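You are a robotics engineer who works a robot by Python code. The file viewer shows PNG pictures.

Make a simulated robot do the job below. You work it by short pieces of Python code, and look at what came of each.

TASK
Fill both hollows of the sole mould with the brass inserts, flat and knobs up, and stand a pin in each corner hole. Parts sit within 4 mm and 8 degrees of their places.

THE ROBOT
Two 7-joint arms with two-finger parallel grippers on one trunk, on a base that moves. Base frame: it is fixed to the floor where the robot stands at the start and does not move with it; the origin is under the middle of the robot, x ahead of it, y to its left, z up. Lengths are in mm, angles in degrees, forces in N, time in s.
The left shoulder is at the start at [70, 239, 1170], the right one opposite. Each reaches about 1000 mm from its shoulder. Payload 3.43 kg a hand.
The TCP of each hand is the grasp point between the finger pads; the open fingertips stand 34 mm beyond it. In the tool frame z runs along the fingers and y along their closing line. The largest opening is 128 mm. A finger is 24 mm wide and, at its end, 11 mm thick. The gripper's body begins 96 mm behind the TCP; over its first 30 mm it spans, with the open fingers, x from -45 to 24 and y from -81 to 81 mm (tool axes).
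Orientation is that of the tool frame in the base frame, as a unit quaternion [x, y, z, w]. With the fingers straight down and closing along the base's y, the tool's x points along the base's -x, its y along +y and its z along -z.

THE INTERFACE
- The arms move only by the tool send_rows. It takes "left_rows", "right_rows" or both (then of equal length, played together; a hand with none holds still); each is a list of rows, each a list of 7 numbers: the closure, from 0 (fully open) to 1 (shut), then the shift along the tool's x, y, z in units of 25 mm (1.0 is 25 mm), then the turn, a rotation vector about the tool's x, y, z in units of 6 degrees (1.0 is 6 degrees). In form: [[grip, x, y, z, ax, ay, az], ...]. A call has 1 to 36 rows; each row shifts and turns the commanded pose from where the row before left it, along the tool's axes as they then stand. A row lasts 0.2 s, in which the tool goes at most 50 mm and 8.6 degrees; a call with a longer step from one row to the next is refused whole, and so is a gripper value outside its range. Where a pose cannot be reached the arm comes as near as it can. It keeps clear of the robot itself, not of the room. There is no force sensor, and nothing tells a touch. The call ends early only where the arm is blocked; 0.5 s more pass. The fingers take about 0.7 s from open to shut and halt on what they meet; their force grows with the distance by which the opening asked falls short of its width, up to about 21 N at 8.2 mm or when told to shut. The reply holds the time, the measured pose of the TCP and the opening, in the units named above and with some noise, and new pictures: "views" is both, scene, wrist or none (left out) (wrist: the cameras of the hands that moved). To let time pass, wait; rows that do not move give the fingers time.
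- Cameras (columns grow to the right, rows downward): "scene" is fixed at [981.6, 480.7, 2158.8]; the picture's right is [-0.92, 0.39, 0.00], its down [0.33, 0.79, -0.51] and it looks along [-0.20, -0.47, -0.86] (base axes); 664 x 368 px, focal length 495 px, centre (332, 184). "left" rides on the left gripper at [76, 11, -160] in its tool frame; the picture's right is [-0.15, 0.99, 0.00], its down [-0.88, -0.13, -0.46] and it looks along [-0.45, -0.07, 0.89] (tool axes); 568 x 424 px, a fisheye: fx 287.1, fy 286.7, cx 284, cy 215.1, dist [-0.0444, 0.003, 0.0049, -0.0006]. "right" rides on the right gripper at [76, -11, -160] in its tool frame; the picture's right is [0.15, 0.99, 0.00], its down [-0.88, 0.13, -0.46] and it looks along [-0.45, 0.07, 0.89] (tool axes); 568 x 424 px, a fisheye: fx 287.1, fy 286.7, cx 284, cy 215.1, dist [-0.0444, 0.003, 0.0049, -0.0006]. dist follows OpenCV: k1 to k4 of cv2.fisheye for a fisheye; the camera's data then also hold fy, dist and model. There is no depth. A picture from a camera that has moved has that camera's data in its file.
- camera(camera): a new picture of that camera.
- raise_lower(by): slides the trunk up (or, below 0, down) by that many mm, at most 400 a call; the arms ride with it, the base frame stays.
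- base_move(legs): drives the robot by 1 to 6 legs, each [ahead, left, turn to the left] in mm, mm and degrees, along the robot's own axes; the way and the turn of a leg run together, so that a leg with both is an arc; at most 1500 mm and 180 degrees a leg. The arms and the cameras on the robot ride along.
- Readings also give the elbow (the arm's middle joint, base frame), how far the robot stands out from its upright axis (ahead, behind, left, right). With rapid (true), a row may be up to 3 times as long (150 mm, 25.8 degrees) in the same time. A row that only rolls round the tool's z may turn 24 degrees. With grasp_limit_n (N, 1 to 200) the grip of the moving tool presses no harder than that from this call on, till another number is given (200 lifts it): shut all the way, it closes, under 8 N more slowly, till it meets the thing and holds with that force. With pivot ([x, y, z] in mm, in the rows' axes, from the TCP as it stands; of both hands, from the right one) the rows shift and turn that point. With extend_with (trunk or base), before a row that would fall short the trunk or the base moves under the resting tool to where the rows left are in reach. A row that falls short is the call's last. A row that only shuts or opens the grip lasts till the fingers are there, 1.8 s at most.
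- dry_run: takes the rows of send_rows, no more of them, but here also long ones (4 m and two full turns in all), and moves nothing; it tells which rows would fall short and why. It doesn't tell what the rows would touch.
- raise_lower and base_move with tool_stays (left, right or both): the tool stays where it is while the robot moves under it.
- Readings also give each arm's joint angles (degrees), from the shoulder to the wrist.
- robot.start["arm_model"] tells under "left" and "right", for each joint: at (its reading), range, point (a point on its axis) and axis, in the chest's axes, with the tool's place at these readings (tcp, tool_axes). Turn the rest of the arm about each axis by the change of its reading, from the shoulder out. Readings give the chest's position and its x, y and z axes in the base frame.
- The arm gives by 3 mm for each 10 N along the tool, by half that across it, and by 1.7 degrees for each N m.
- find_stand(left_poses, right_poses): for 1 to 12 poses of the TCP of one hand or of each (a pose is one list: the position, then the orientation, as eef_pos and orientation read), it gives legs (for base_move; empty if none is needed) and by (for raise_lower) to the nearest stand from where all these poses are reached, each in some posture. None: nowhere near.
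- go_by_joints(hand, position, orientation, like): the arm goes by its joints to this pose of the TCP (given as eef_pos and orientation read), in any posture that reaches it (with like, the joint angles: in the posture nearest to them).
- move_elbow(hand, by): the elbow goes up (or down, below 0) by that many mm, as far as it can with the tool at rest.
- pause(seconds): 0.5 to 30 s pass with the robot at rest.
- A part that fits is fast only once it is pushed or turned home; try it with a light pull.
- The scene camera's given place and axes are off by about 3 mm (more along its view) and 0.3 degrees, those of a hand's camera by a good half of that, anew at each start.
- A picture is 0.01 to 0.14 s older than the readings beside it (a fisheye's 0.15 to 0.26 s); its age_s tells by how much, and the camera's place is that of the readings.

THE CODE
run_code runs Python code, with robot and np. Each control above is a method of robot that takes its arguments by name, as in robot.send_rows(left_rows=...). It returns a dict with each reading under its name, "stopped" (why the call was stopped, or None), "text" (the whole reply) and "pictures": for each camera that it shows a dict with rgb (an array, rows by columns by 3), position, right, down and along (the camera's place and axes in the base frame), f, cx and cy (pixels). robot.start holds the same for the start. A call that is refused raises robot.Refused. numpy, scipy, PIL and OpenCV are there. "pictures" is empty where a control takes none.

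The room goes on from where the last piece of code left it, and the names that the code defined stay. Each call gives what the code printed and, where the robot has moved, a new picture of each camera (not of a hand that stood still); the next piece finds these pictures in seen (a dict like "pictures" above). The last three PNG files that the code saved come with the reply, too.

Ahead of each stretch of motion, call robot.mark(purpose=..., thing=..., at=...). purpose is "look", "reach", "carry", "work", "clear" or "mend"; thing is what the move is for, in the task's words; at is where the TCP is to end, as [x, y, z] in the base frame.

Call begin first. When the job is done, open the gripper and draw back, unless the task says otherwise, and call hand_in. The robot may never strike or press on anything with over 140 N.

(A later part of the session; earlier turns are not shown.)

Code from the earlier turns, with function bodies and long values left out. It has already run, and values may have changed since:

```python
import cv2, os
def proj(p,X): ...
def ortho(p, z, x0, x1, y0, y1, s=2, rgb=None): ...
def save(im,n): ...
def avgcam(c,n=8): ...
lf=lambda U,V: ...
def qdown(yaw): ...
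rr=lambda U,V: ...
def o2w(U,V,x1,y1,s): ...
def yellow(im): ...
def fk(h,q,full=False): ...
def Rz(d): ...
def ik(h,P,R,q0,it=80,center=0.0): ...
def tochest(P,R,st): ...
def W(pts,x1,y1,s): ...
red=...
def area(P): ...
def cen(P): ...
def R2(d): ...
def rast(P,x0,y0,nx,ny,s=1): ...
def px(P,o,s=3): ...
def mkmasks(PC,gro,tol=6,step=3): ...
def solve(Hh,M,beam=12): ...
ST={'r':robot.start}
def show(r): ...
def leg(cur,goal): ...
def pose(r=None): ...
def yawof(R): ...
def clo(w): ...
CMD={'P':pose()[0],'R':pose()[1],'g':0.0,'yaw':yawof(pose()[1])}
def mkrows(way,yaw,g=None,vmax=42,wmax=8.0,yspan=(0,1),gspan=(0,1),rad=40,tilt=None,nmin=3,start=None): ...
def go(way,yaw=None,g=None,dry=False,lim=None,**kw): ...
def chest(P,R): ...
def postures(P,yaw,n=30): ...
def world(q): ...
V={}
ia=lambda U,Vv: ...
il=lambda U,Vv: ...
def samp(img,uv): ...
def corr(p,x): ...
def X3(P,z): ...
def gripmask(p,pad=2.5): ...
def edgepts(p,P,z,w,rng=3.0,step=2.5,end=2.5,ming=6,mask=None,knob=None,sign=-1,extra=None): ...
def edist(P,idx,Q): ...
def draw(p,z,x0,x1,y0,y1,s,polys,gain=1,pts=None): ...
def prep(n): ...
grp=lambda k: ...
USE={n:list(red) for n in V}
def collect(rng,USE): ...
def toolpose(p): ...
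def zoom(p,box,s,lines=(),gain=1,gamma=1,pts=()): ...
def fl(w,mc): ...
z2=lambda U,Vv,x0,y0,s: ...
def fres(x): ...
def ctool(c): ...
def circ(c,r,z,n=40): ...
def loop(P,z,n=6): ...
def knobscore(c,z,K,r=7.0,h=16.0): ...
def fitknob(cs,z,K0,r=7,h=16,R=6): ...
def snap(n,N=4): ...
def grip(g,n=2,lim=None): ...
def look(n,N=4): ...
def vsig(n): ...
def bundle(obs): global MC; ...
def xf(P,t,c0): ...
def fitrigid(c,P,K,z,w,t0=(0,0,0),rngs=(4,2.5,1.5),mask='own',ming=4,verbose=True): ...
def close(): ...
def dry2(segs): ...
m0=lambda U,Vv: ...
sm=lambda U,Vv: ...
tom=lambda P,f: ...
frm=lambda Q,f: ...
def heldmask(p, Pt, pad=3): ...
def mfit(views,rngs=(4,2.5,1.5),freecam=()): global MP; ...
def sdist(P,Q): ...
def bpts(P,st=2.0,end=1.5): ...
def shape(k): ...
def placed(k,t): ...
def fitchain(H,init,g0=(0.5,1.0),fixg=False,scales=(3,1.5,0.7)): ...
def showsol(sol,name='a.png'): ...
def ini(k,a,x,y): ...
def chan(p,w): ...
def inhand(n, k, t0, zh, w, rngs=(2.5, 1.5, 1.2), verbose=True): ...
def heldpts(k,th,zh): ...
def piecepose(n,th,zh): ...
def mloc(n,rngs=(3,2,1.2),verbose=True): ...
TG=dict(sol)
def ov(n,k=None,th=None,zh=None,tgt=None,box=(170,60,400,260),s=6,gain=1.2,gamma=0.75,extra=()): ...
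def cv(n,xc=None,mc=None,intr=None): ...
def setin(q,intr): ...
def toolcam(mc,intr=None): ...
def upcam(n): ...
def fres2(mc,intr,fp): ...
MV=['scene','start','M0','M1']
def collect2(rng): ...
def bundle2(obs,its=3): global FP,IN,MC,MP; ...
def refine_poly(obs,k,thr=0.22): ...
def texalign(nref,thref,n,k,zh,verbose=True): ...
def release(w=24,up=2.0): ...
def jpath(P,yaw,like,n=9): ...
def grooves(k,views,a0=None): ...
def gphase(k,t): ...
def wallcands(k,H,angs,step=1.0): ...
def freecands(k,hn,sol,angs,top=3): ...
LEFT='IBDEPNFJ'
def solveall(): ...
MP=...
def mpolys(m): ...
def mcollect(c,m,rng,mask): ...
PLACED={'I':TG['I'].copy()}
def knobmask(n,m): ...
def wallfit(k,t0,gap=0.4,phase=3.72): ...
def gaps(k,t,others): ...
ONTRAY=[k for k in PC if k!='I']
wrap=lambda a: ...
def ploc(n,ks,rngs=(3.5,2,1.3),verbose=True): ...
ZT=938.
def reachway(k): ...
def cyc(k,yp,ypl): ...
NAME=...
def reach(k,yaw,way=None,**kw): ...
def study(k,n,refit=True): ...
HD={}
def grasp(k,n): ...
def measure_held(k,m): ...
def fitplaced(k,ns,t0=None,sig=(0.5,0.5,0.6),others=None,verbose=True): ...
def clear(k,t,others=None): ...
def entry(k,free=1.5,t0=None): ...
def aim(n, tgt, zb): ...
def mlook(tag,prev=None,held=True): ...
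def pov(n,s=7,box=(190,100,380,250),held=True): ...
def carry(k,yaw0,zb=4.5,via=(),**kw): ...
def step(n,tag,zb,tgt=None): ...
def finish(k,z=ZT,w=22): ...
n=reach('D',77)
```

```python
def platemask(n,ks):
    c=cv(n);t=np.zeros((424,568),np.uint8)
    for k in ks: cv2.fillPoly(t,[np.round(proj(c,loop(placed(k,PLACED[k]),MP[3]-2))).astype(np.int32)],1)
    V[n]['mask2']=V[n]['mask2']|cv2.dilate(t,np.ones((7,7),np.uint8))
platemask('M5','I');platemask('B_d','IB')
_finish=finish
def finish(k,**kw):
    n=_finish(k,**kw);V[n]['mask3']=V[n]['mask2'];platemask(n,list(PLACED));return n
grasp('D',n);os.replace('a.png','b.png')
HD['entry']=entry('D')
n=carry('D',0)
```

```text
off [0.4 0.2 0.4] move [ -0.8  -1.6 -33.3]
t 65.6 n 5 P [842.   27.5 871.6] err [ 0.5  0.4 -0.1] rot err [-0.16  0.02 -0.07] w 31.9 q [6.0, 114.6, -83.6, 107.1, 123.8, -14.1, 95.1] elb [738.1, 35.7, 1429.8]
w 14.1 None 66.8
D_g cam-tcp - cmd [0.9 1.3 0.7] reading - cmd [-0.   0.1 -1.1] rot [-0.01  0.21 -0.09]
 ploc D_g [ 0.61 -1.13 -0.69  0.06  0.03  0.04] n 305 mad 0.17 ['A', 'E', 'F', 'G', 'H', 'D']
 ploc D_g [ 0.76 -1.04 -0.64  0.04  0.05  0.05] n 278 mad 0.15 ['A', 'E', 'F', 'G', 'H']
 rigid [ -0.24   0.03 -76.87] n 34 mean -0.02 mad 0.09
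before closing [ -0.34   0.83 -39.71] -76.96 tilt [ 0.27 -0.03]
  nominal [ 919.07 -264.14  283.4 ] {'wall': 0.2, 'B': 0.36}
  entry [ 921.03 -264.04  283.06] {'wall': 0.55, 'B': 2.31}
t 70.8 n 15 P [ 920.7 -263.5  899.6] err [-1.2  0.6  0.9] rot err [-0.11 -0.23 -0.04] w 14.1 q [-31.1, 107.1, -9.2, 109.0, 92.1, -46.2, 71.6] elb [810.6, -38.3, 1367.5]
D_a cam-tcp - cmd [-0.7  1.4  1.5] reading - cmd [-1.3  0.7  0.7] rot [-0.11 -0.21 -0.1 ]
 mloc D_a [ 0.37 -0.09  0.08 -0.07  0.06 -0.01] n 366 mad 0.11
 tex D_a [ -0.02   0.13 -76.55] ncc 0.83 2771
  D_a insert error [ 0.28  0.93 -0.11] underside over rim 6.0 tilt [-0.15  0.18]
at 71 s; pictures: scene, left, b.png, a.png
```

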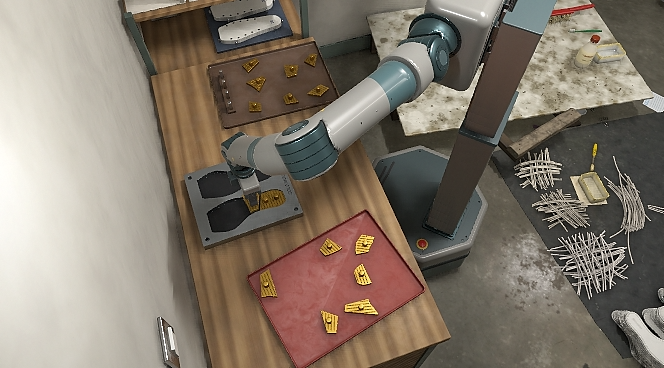

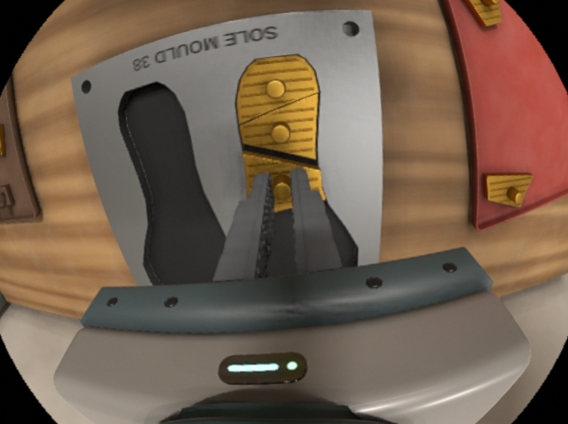

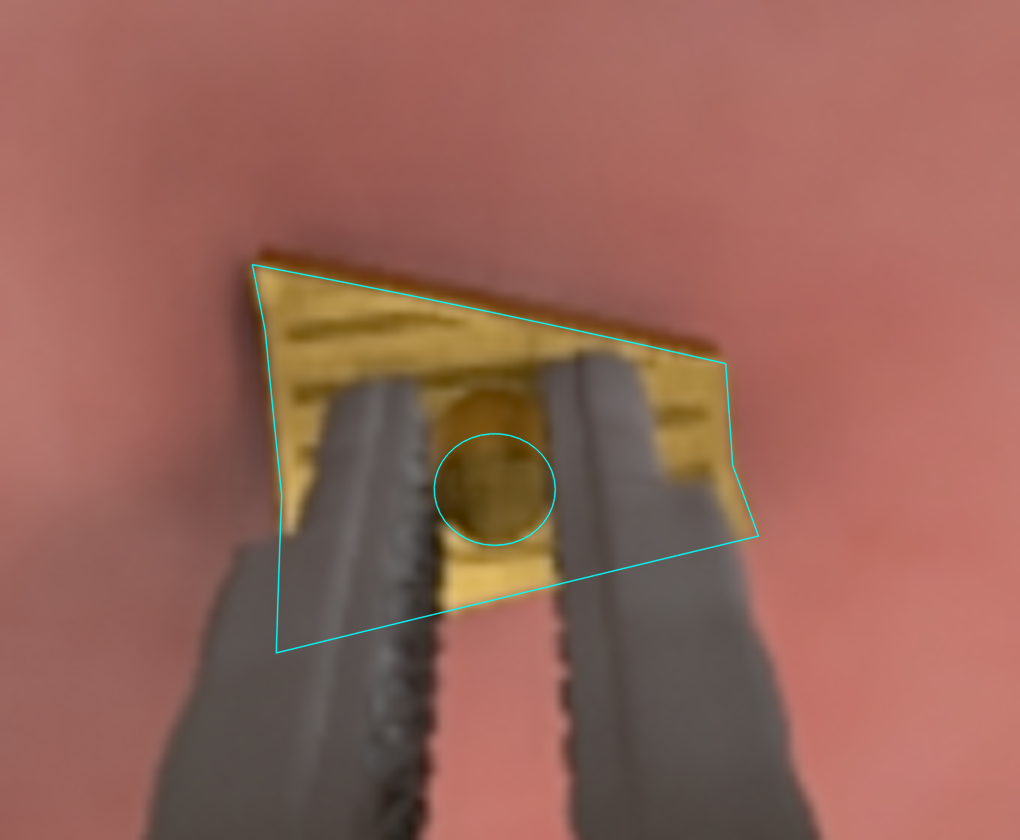

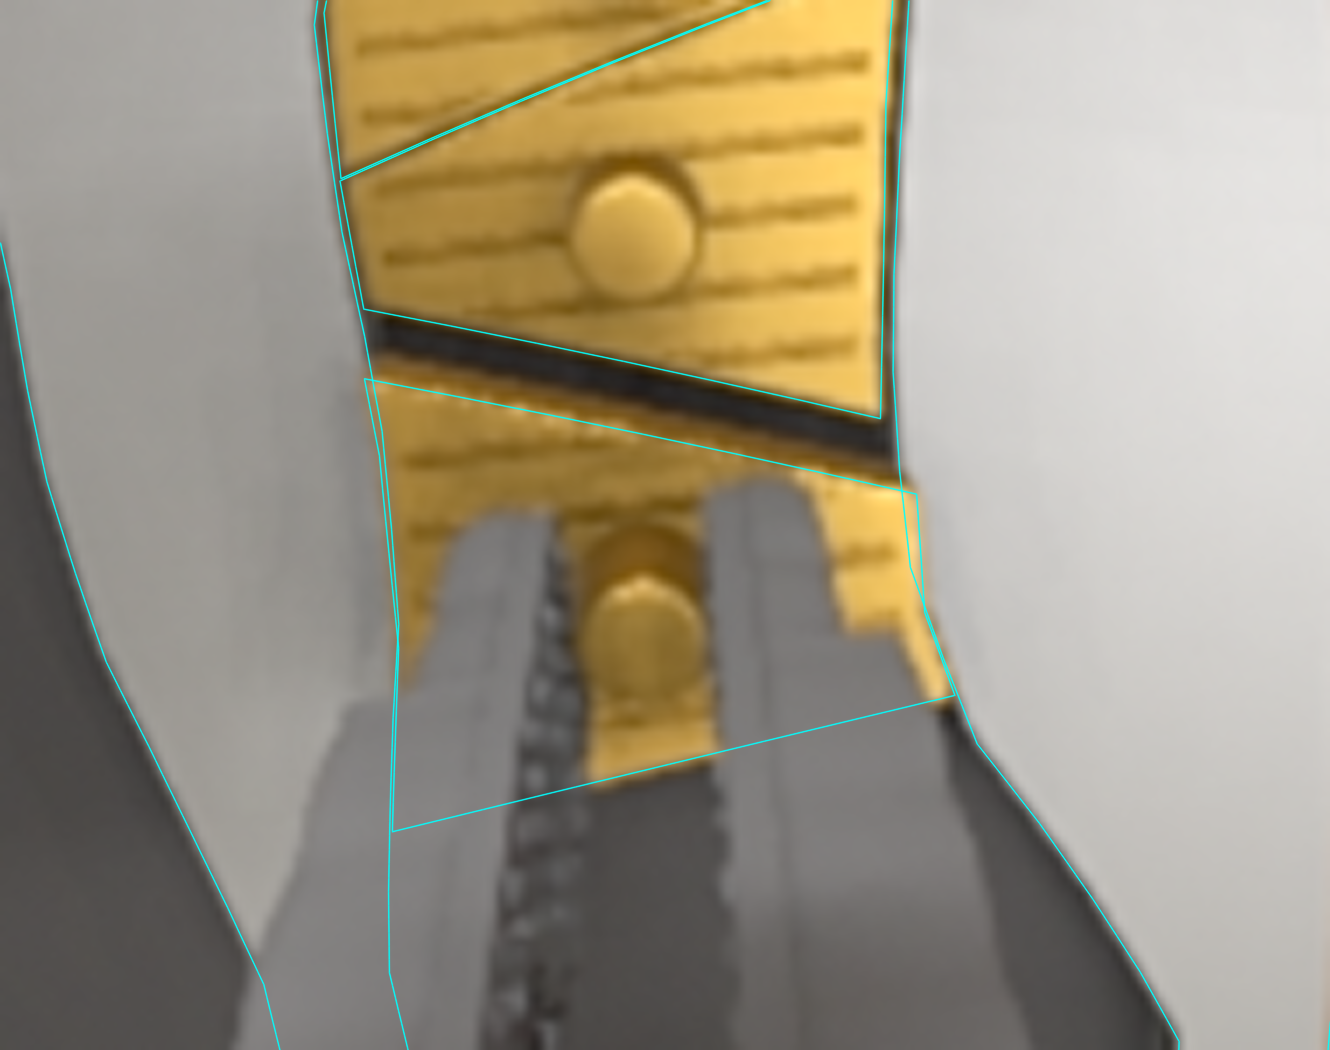

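```python
def insert(n,final=None):
    k=HD['k'];tex0=HD['tex'].copy()
    n=step(n,'_b',-7)
    if HD['zb']>-5.6 or np.abs(HD['tex']-tex0)[:2].max()>0.6: print('CHECK entry');return n,False
    n=step(n,'_c',-13.7,TG[k] if final is None else final)
    ok=HD['zb']<-12.0 and np.abs(HD['tex']-tex0)[:2].max()<0.7
    if not ok: print('CHECK seat')
    return n,ok
n,ok=insert(n)
```

```text
D_a insert error [ 0.28  0.93 -0.11] underside over rim 6.0 tilt [-0.15  0.18]
D_b cam-tcp - cmd [-0.3  0.6  2.1] reading - cmd [-0.6  0.1  1.8] rot [-0.05 -0.23 -0.21]
 mloc D_b [ 0.03 -0.32 -1.06 -0.08  0.09  0.01] n 357 mad 0.11
 tex D_b [ -0.01   0.11 -76.71] ncc 0.82 2771
  D_b insert error [-0.09 -1.01 -0.1 ] underside over rim -7.5 tilt [-0.14  0.13]
  D_b insert error [ 1.87 -0.91 -0.43] underside over rim -7.5 tilt [-0.14  0.13]
t 74.5 n 3 P [ 918.2 -265.6  881.1] err [-1.6 -1.5  1.6] rot err [ 0.11  0.   -0.12] w 14.1 q [-37.4, 106.4, -4.7, 108.1, 90.2, -45.0, 73.3] elb [816.2, -45.4, 1354.8]
D_c cam-tcp - cmd [ 0.5 -0.4  3.1] reading - cmd [-2.  -1.5  1.6] rot [-0.01 -0.2  -0.08]
 mloc D_c [-0.46  0.22 -1.17 -0.03  0.11 -0.08] n 351 mad 0.11
 tex D_c [ -0.01   0.19 -76.54] ncc 0.8 2771
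  D_c insert error [ 0.19 -0.34  0.04] underside over rim -12.8 tilt [-0.09  0.04]
at 75 s; pictures: scene, left, a.png
```

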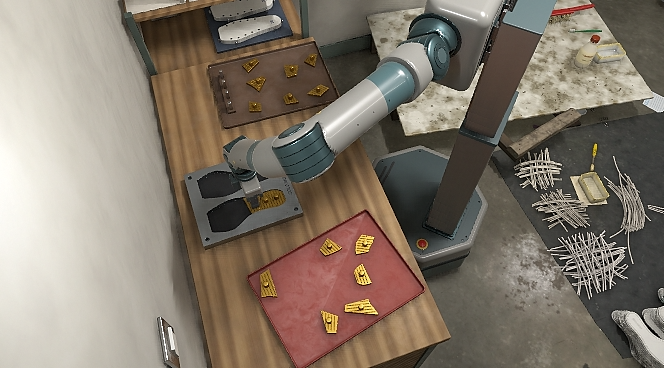

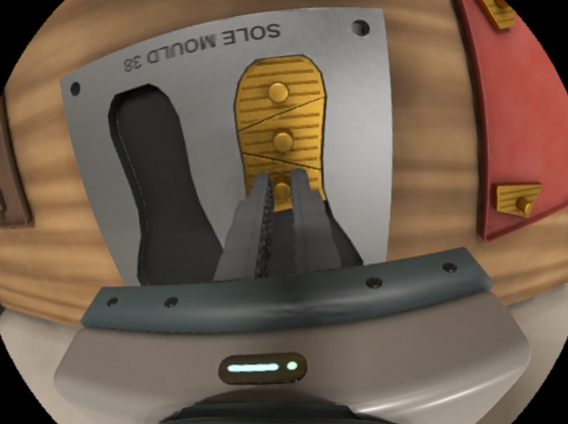

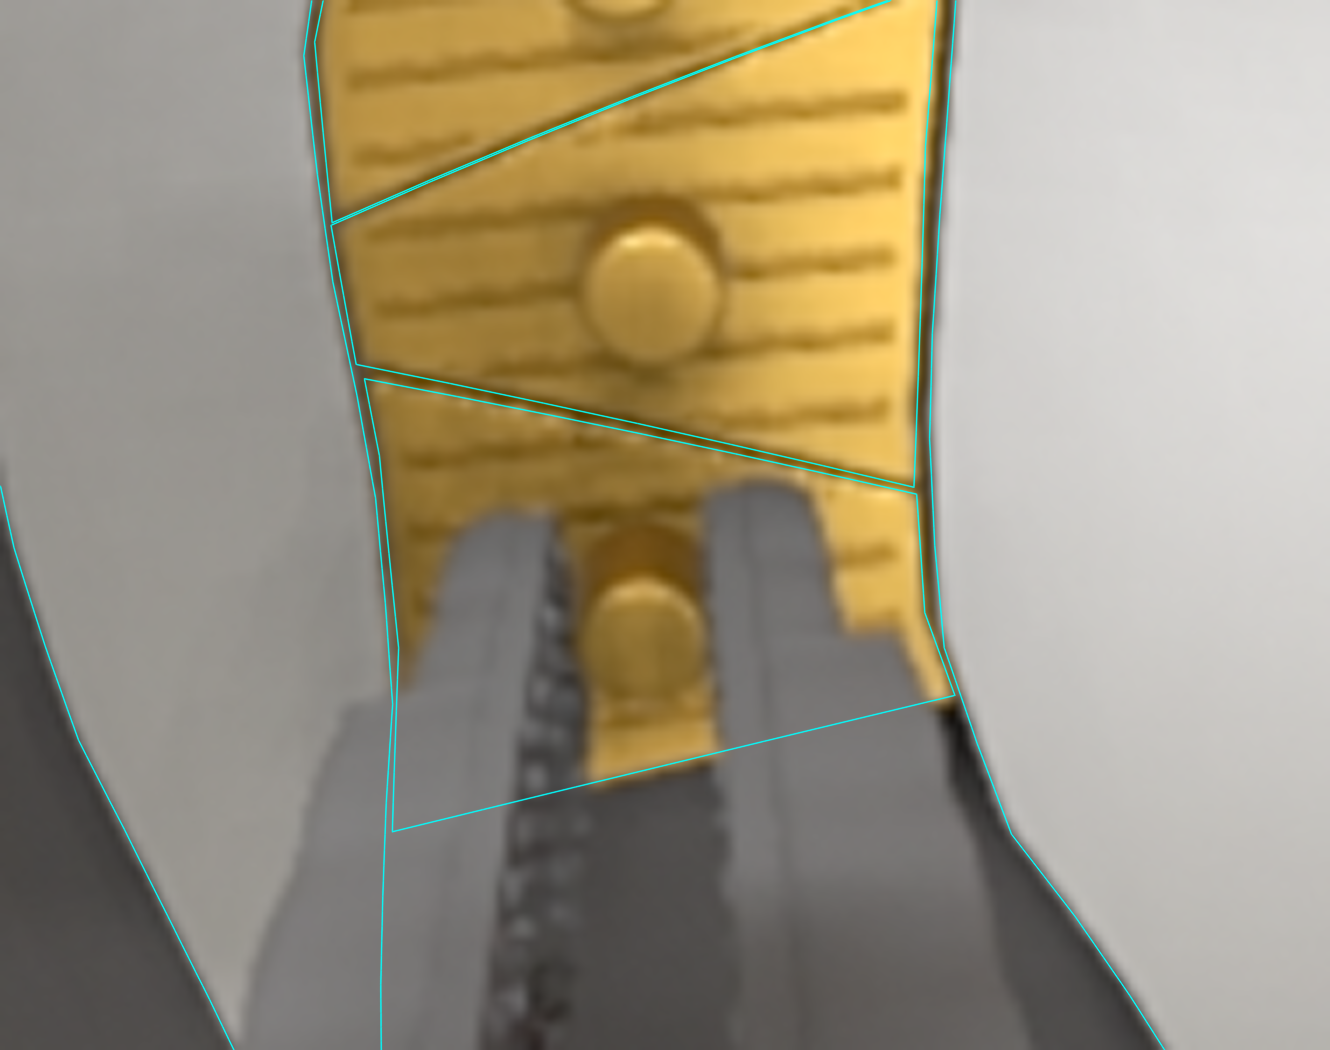

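```python
finish('D')
cyc('E',75,0)
n=reach('E',75);study('E',n)
```

```text
w 22.1 None
t 77.4 n 5 P [ 917.3 -264.2  936.9] err [-2.5 -0.1 -1.1] rot err [ 0.12 -0.11 -0.12] w 22.1 q [-22.3, 109.7, -15.2, 111.2, 95.6, -48.0, 70.8] elb [800.6, -39.0, 1400.0]
D_d cam-tcp - cmd [-2.5  1.3  0.8] reading - cmd [-0.7 -1.3  0.6] rot [ 0.02 -0.15 -0.08]
 mloc D_d [ 1.42 -0.26 -0.34 -0.1   0.03 -0.08] n 387 mad 0.1
 placed D [ 919.38 -264.47  283.45] vs [ 919.26 -264.48  283.44] n 11 mad 0.11
11 every row is in reach
t 81.6 n 16 P [754.1 148.8 904.2] err [-0.1 -0.   0.5] rot err [-0.39  0.13 -0.11] w 31.9 q [37.4, 125.2, -115.8, 106.0, 129.1, -19.7, 69.0] elb [624.1, 113.4, 1449.3]
E_h cam-tcp - cmd [-1.2  1.1  1. ] reading - cmd [0.  0.2 0.5] rot [-0.31  0.01 -0.33]
 ploc E_h [ 1.1  -0.54  0.19 -0.03  0.02  0.13] n 225 mad 0.16 ['A', 'C', 'E', 'F', 'G']
cost 446 n 9896 z [832.21 833.19 846.51] +- [ 0.88 30.    0.91] rel 0.32 MC [-0.6   1.14 -0.64 -0.05 -0.24 -0.1 ] IN [0.97 0.29 0.5 ]
cost 423 n 9862 z [832.21 833.19 846.5 ] +- [ 0.88 30.    0.91] rel 0.32 MC [-0.59  1.13 -0.66 -0.05 -0.24 -0.1 ] IN [1.   0.28 0.5 ]
knob [754.3  149.16] [0. 0.] ['start', 'I0', 'I1', 'I2', 'I3', 'I4', 'I5', 'E_h']
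E [ 959.96 -256.28  285.12] wall gap [0.22 0.35 0.42 0.47] (np.float64(3.71), np.float64(-0.28))
{'D': [0.63, 0.82, 0.98]}
at 82 s; pictures: scene, left, b.png, a.png
```

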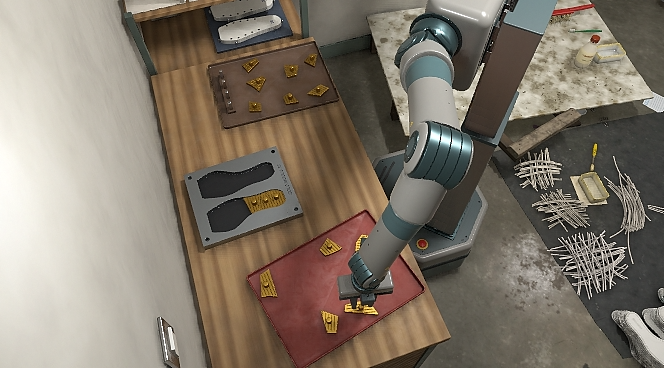

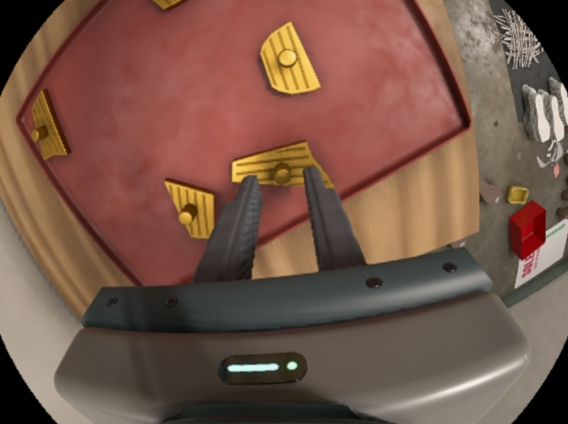

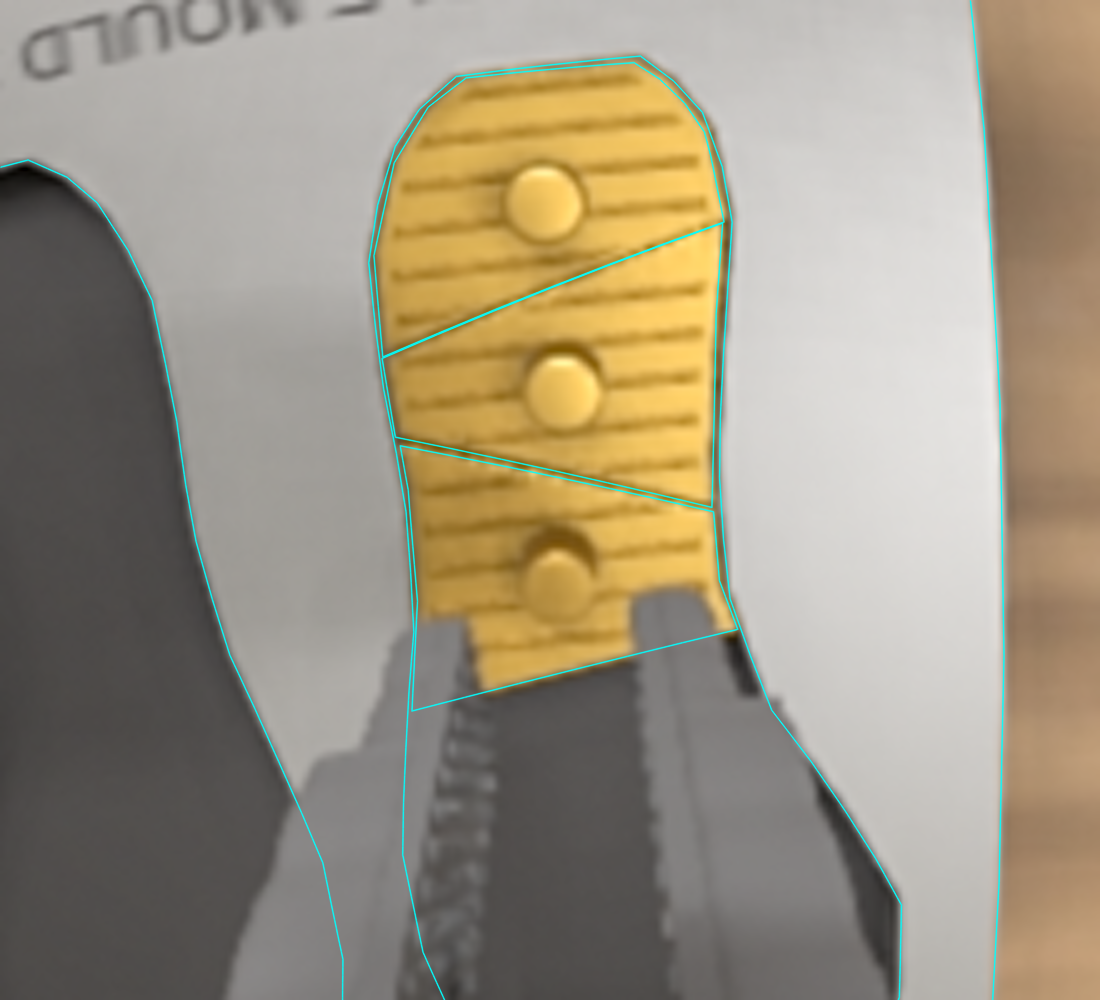

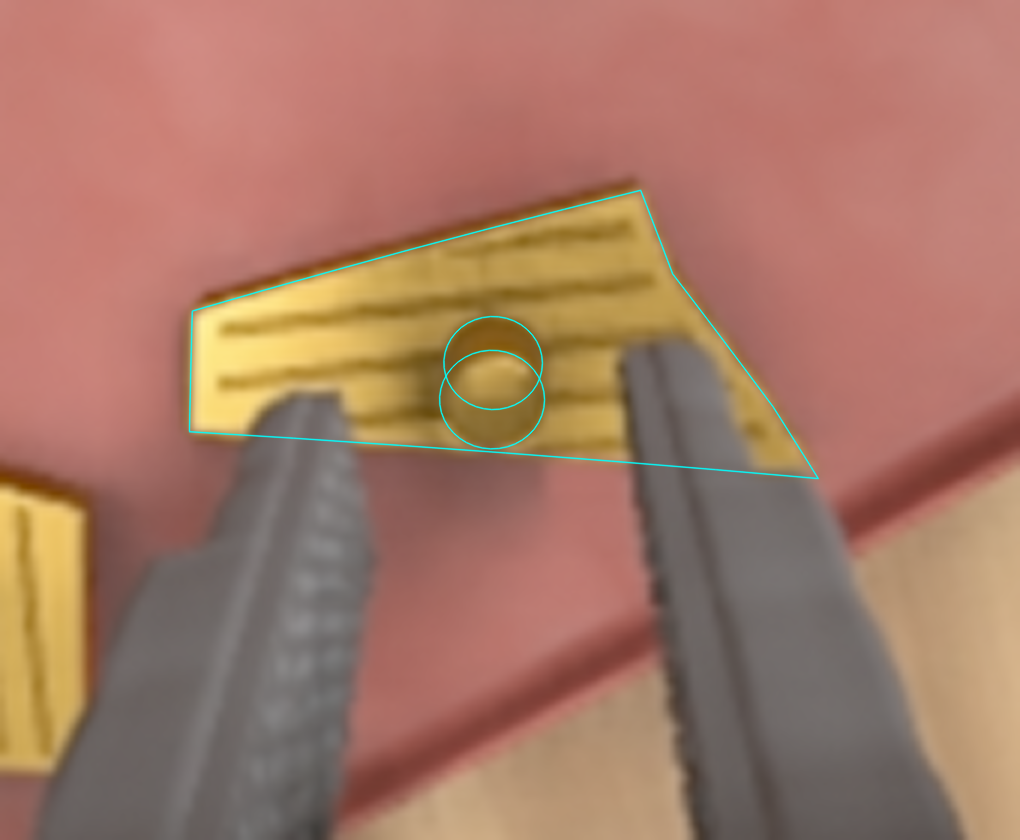

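```python
grasp('E',n);os.replace('a.png','b.png')
HD['entry']=entry('E')
n=carry('E',0)
assert np.abs(HD['err']).max()<2.5 and np.abs(HD['tex'])[:2].max()<0.8
n,ok=insert(n)
```

```text
off [-0.5  0.6  1.2] move [  0.6  -0.3 -32.6]
t 83.4 n 5 P [754.1 147.1 872.3] err [-0.7 -1.4  1.2] rot err [-0.25 -0.05 -0.27] w 31.9 q [39.0, 121.2, -119.2, 104.1, 128.9, -16.6, 69.6] elb [639.2, 114.4, 1427.2]
w 13.9 None 84.4
E_g cam-tcp - cmd [ 0.2 -0.2  2.7] reading - cmd [-0.8 -1.3  1.4] rot [-0.21  0.16 -0.34]
 ploc E_g [ 0.06 -0.07 -0.63 -0.05  0.07  0.13] n 141 mad 0.12 ['C', 'G', 'E']
 ploc E_g [ 0.17 -0.04 -0.6  -0.06  0.1   0.1 ] n 103 mad 0.12 ['C', 'G']
 rigid [  1.11  -0.29 -74.64] n 45 mean -0.02 mad 0.06
before closing [  1.03   0.56 -40.83] -74.75 tilt [0.25 0.26]
  nominal [ 959.96 -256.28  285.12] {'wall': 0.2, 'D': 0.62}
  entry [ 962.4  -256.15  285.22] {'wall': 1.01, 'D': 3.12}
t 89.3 n 19 P [ 961.3 -257.8  899.9] err [-1.2 -1.3  0.5] rot err [-0.23 -0.11  0.03] w 13.9 q [-1.2, 84.8, -16.0, 100.8, 81.3, -73.9, 62.5] elb [783.4, 15.4, 1237.2]
E_a cam-tcp - cmd [-1.  -0.4  1. ] reading - cmd [-1.5 -1.3  0.3] rot [-0.16 -0.11 -0.02]
 mloc E_a [ 0.61  0.59 -0.01 -0.07 -0.02 -0.14] n 380 mad 0.11
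 tex E_a [  1.32  -0.36 -74.57] ncc 0.89 4248
  E_a insert error [ 0.9  -1.07 -0.16] underside over rim 5.1 tilt [-0.13  0.23]
  E_a insert error [ 0.9  -1.07 -0.16] underside over rim 5.1 tilt [-0.13  0.23]
E_b cam-tcp - cmd [-1.1  0.7  0.7] reading - cmd [-3.2 -1.2  0.8] rot [-0.13 -0.08 -0.25]
 mloc E_b [ 0.04 -0.94  0.14 -0.11 -0.01 -0.06] n 367 mad 0.11
 tex E_b [  1.3   -0.36 -74.56] ncc 0.89 4248
  E_b insert error [-0.71 -0.44 -0.15] underside over rim -7.1 tilt [-0.09  0.24]
  E_b insert error [ 1.72 -0.31 -0.06] underside over rim -7.1 tilt [-0.09  0.24]
t 92.9 n 3 P [ 958.5 -256.   882.2] err [-1.3 -0.9  1.5] rot err [-0.23 -0.11 -0.18] w 13.9 q [-1.7, 83.4, -16.8, 100.3, 79.7, -72.9, 62.5] elb [782.3, 17.7, 1221.3]
E_c cam-tcp - cmd [-0.5 -0.3  2.7] reading - cmd [-1.6 -0.8  1.5] rot [-0.11 -0.17 -0.39]
 mloc E_c [-0.32  0.23 -0.75 -0.06  0.05  0.01] n 361 mad 0.11
 tex E_c [  1.32  -0.23 -74.66] ncc 0.87 4248
  E_c insert error [ 0.06  0.51 -0.07] underside over rim -12.7 tilt [-0.12  0.17]
at 93 s; pictures: scene, left, b.png, a.png
```

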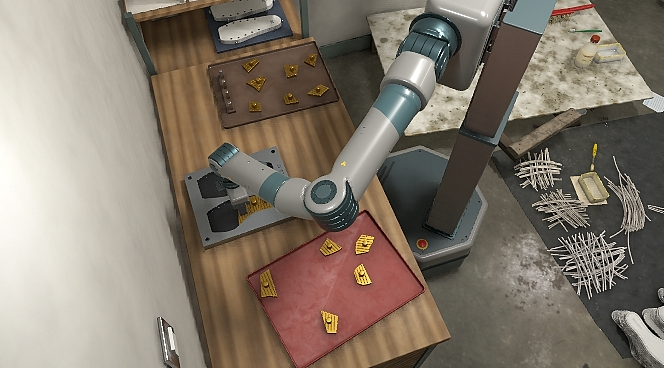

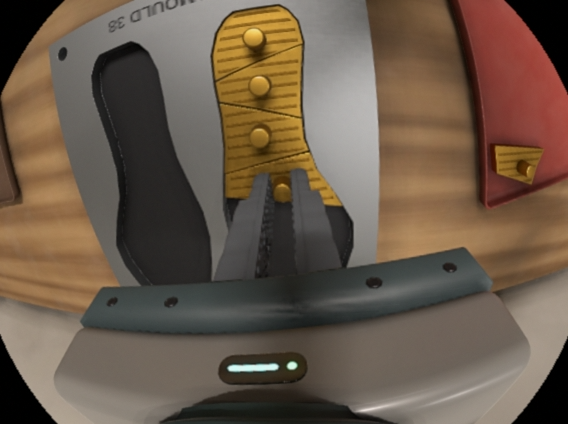

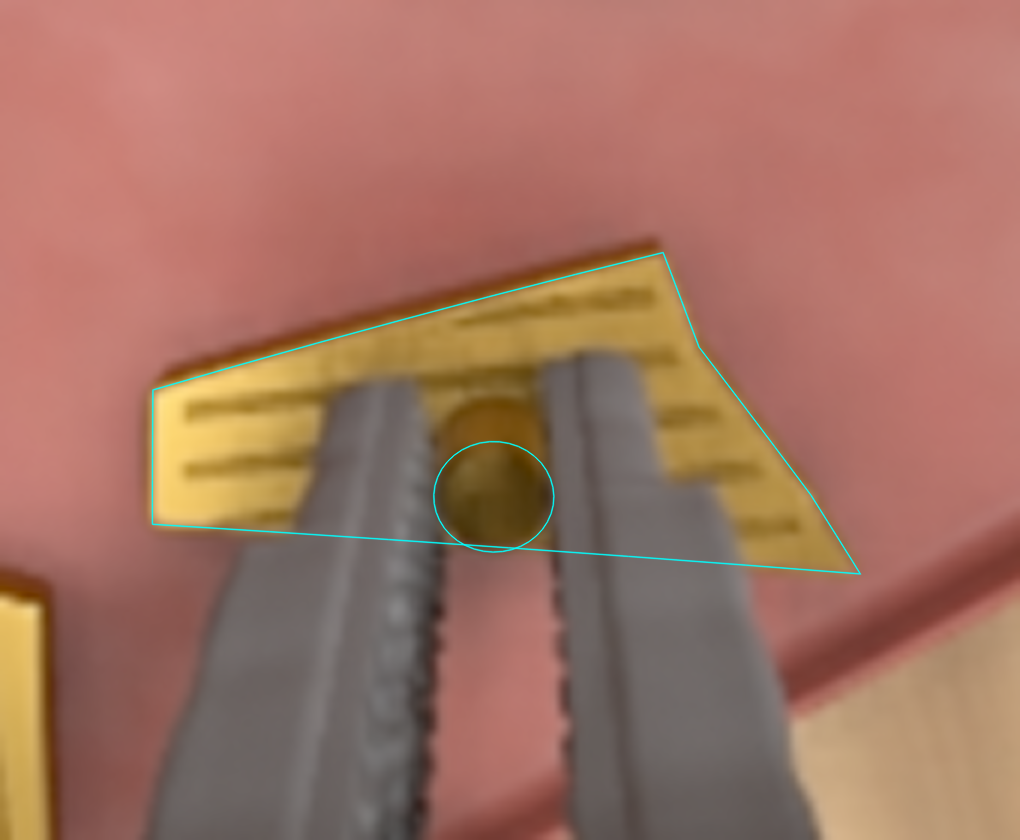

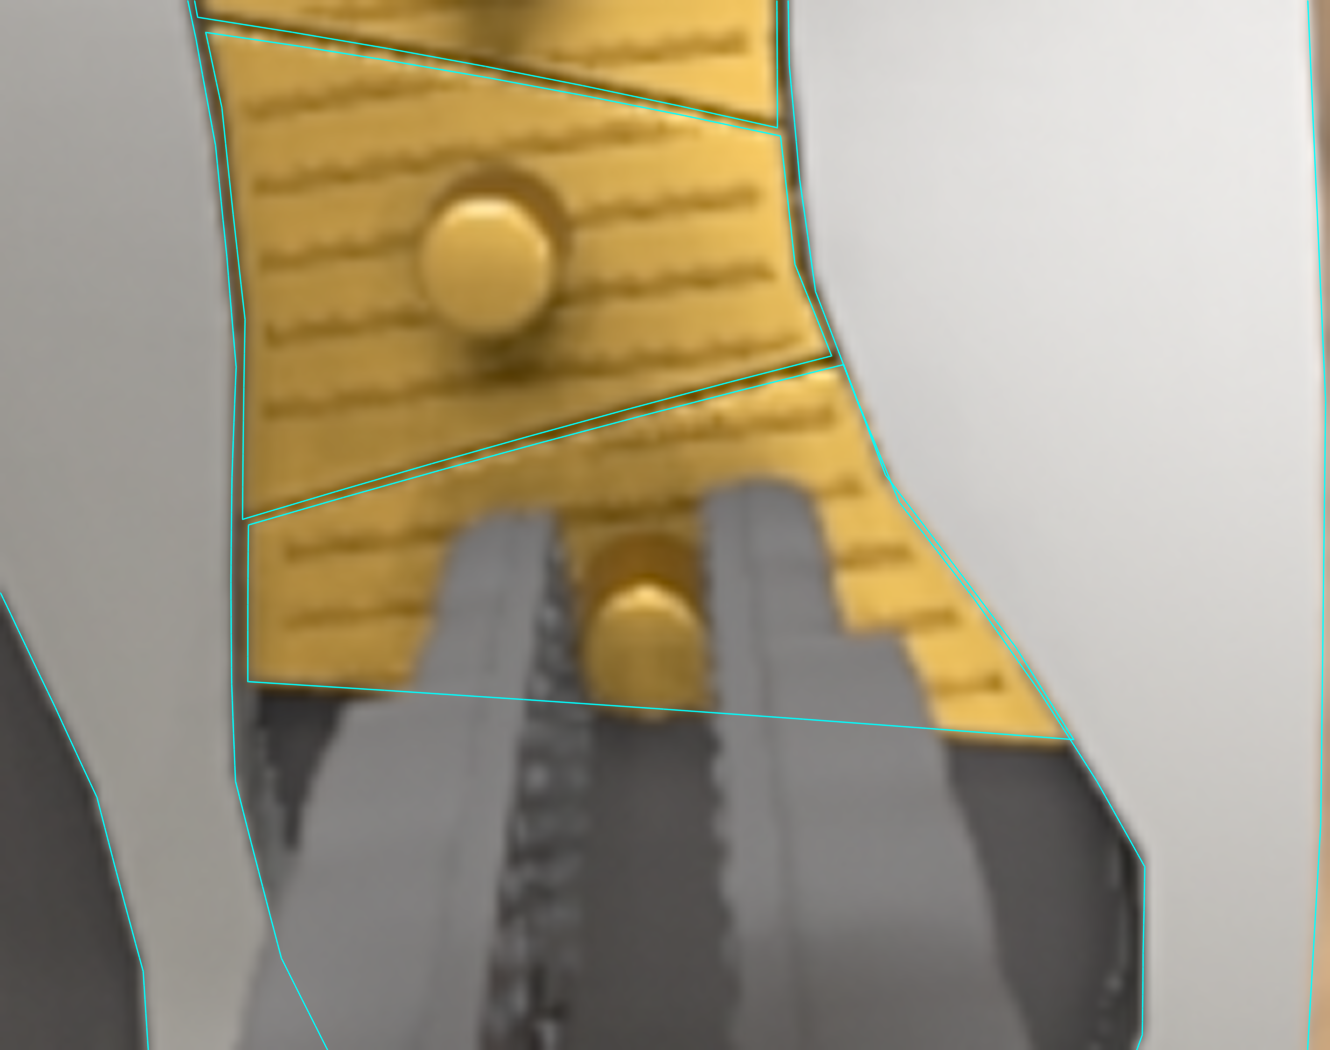

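```python
finish('E')
def dry2(segs):
    st=dict(CMD);rows=[];marks=[]
    for way,yaw,kw in segs:
        kw=dict(kw);kw.update(vmax=70,wmax=20)
        r_,st=mkrows(way,yaw,start=st,**kw);rows+=r_;marks.append(len(rows))
    print(marks,robot.dry_run(left_rows=rows[:36])['text'])
for k,yp,ypl in[('G',-4,-180),('A',0,-182),('A',-178,0),('F',20,0),('H',61,0),('C',-24,0)]:
    print(k,end=' ');cyc(k,yp,ypl)
```

```text
w 21.8 None
t 95.7 n 5 P [ 959.  -256.8  938. ] err [-0.8 -1.7  0. ] rot err [ 0.   -0.11 -0.3 ] w 21.8 q [-2.3, 91.0, -15.8, 103.2, 86.7, -72.0, 63.4] elb [784.6, 17.6, 1280.8]
E_d cam-tcp - cmd [-0.2 -0.7 -0.3] reading - cmd [-0.7 -1.8  0.1] rot [-0.03 -0.02 -0.35]
 mloc E_d [ 0.05  0.4   0.03 -0.08  0.06 -0.11] n 450 mad 0.12
 placed E [ 960.25 -255.82  284.85] vs [ 960.03 -255.77  285.05] n 8 mad 0.08
G [9, 20] every row is in reach
A [6, 17] every row is in reach
A [11, 22] every row is in reach
F [7, 15] every row is in reach
H [8, 20] every row is in reach
C [9, 21] every row is in reach
at 96 s; pictures: scene, left, b.png
```

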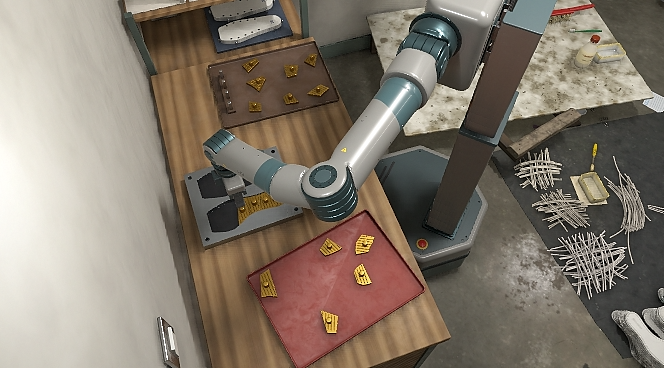

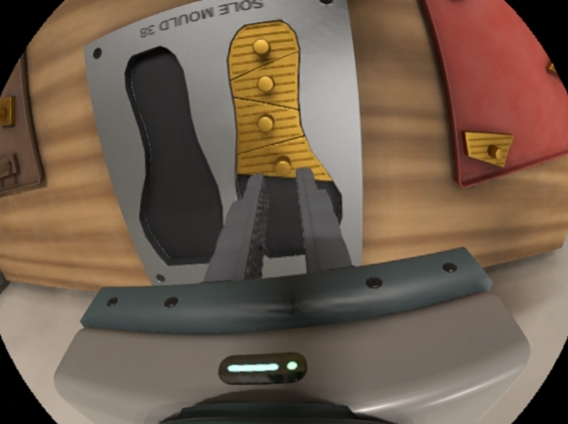

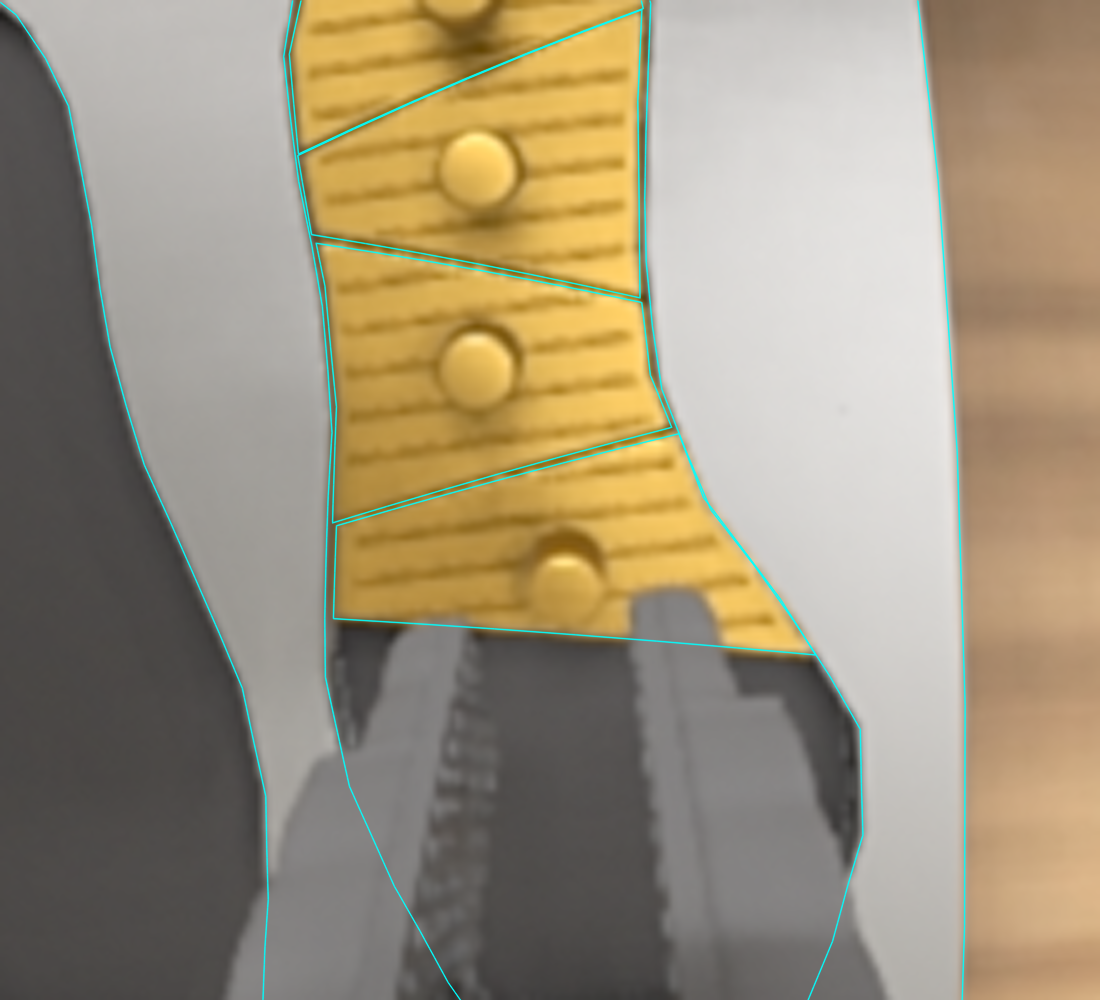

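```python
n=reach('G',-4);study('G',n)
```

```text
t 99.9 n 14 P [712.3  63.2 902.1] err [-0.9 -0.  -1. ] rot err [-0.23  0.12  0.1 ] w 31.9 q [21.8, 123.6, -107.7, 122.8, 78.0, -6.8, 48.5] elb [668.1, 72.0, 1474.7]
G_h cam-tcp - cmd [0.5 1.1 0.9] reading - cmd [-1.1  0.1 -0.8] rot [-0.28 -0.01  0.04]
 ploc G_h [-0.6   0.16 -0.02  0.02  0.03 -0.07] n 145 mad 0.12 ['F', 'G', 'H']
cost 480 n 10612 z [832.32 833.19 846.63] +- [ 0.87 30.    0.89] rel 0.3 MC [-0.57  1.1  -0.76 -0.06 -0.23 -0.11] IN [1.09 0.3  0.52]
cost 457 n 10612 z [832.32 833.19 846.63] +- [ 0.87 30.    0.89] rel 0.3 MC [-0.58  1.1  -0.76 -0.06 -0.23 -0.11] IN [1.1  0.31 0.52]
knob [712.73  63.98] [0.  0.1] ['start', 'I0', 'I1', 'I2', 'I3', 'I4', 'I5', 'M0', 'D_h', 'D_g', 'E_h', 'E_g', 'G_h']
G [ 842.96 -360.62  184.81] wall gap [0.2  0.28 0.59 0.77] (np.float64(3.56), np.float64(0.01))
{}
at 100 s; pictures: scene, left, a.png
```

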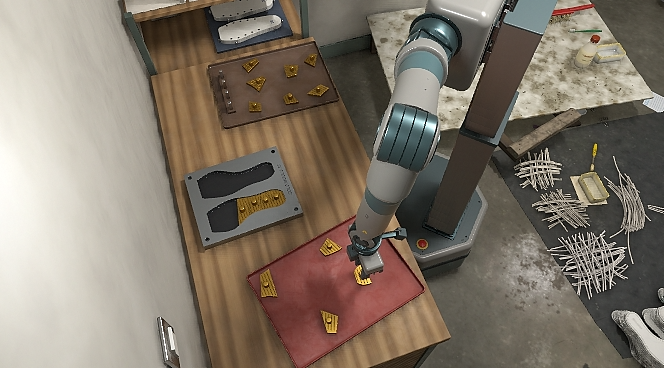

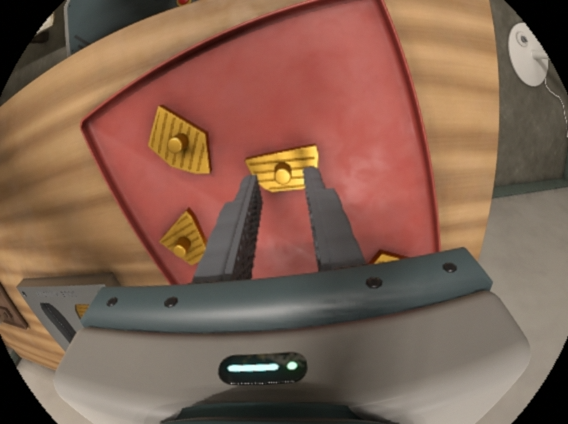

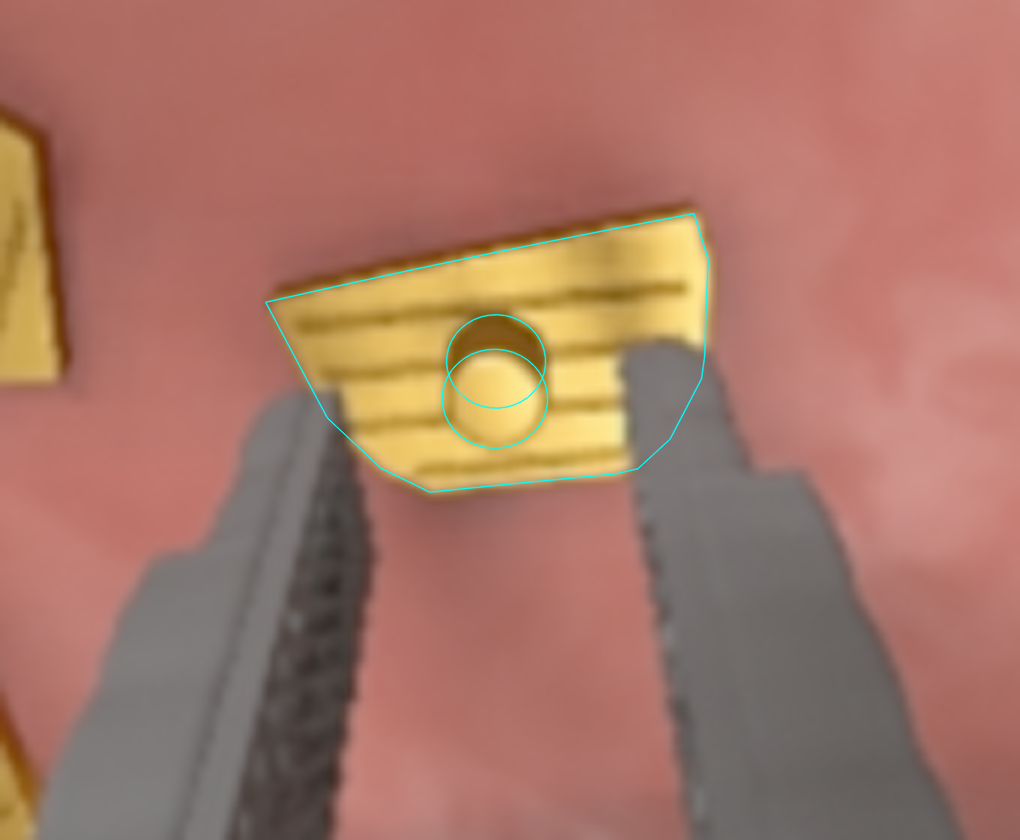

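```python
def fingerroom(k,yaw,w=22,t=None):
    t=TG[k] if t is None else t;H=mpolys(MP)['HL' if k in LEFT else 'HR']
    B=np.vstack([bpts(np.array([[-12,s*w/2],[12,s*w/2],[12,s*(w/2+11)],[-12,s*(w/2+11)]],float),1,0.01) for s in(-1,1)])@R2(yaw).T+t[:2]
    kn=min([np.linalg.norm(B-tl[:2],axis=1).min()-7 for l,tl in PLACED.items() if l!=k]+[99])
    return round(float((-sdist(H,B)).min()),1),round(float(kn),1)
print('room',fingerroom('G',-180),fingerroom('G',-180,20))
grasp('G',n);os.replace('a.png','b.png')
HD['entry']=entry('G')
n=carry('G',-180)
assert np.abs(HD['err']).max()<2.5 and np.abs(HD['tex'])[:2].max()<0.8
n,ok=insert(n)
```

```text
room (-0.8, 73.8) (-0.0, 74.8)
off [-0.1  1.1  0.7] move [ -0.3  -0.4 -31.4]
t 102.0 n 5 P [712.8  62.4 871.5] err [-0.  -0.5 -0.1] rot err [-0.23  0.01  0.1 ] w 31.9 q [32.2, 121.0, -113.8, 120.9, 69.2, -11.9, 55.2] elb [657.0, 99.2, 1439.5]
w 13.9 None 102.7
G_g cam-tcp - cmd [-1.   0.6  1.2] reading - cmd [-0.1 -0.6  0.3] rot [-0.25  0.09  0.03]
 ploc G_g [ 0.68  0.39  1.17  0.05  0.02 -0.05] n 137 mad 0.1 ['F', 'H', 'G']
 ploc G_g [ 0.42  0.21  0.69  0.02 -0.01  0.04] n 105 mad 0.09 ['F', 'H']
 rigid [ 0.24 -0.3   3.74] n 40 mean 0.07 mad 0.13
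before closing [  0.52   0.42 -41.22] 3.93 tilt [0.08 0.24]
  nominal [ 842.96 -360.62  184.81] {'wall': 0.2}
  entry [ 844.46 -360.35  184.3 ] {'wall': 0.61}
t 110.2 n 33 P [ 842.4 -361.1  901. ] err [-2.7 -1.1  0.3] rot err [0.11 0.   0.02] w 13.9 q [-49.1, 126.3, 0.7, 119.9, 85.9, -32.5, -79.9] elb [836.1, -176.0, 1425.0]
G_a cam-tcp - cmd [-2.2 -0.7  1.2] reading - cmd [-2.9 -1.3  0.4] rot [-0.04 -0.02  0.07]
 mloc G_a [ 0.87  0.1  -0.07  0.04  0.11 -0.07] n 375 mad 0.1
 tex G_a [ 0.13 -0.45  3.64] ncc 0.73 2246
  G_a insert error [-1.36  0.31 -0.01] underside over rim 6.1 tilt [0.09 0.  ]
  G_a insert error [-1.36  0.31 -0.01] underside over rim 6.1 tilt [0.09 0.  ]
G_b cam-tcp - cmd [-1.2 -0.6  0.9] reading - cmd [-1.5 -2.1  1.4] rot [-0.06  0.1   0.06]
 mloc G_b [ 0.4  -0.68  0.38  0.08  0.02 -0.06] n 362 mad 0.1
 tex G_b [ 0.13 -0.42  3.64] ncc 0.74 2246
  G_b insert error [ 0.78 -0.61  0.01] underside over rim -7.0 tilt [ 0.12 -0.02]
  G_b insert error [ 2.28 -0.34 -0.51] underside over rim -7.0 tilt [ 0.12 -0.02]
t 114.1 n 4 P [ 842.2 -361.3  880.9] err [-2.  -1.3  0. ] rot err [ 0.11  0.   -0.5 ] w 13.9 q [-53.0, 126.3, 2.2, 118.7, 82.9, -31.2, -77.4] elb [844.7, -185.9, 1409.1]
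G_c cam-tcp - cmd [-0.7  0.2  2.1] reading - cmd [-2.2 -1.3 -0.1] rot [ 0.01 -0.07 -0.53]
 mloc G_c [ 0.16 -0.49 -0.46  0.05  0.1  -0.01] n 360 mad 0.11
 tex G_c [ 0.12 -0.43  3.65] ncc 0.72 2246
  G_c insert error [ 0.16  0.83 -0.54] underside over rim -13.2 tilt [ 0.03 -0.05]
at 115 s; pictures: scene, left, b.png, a.png
```

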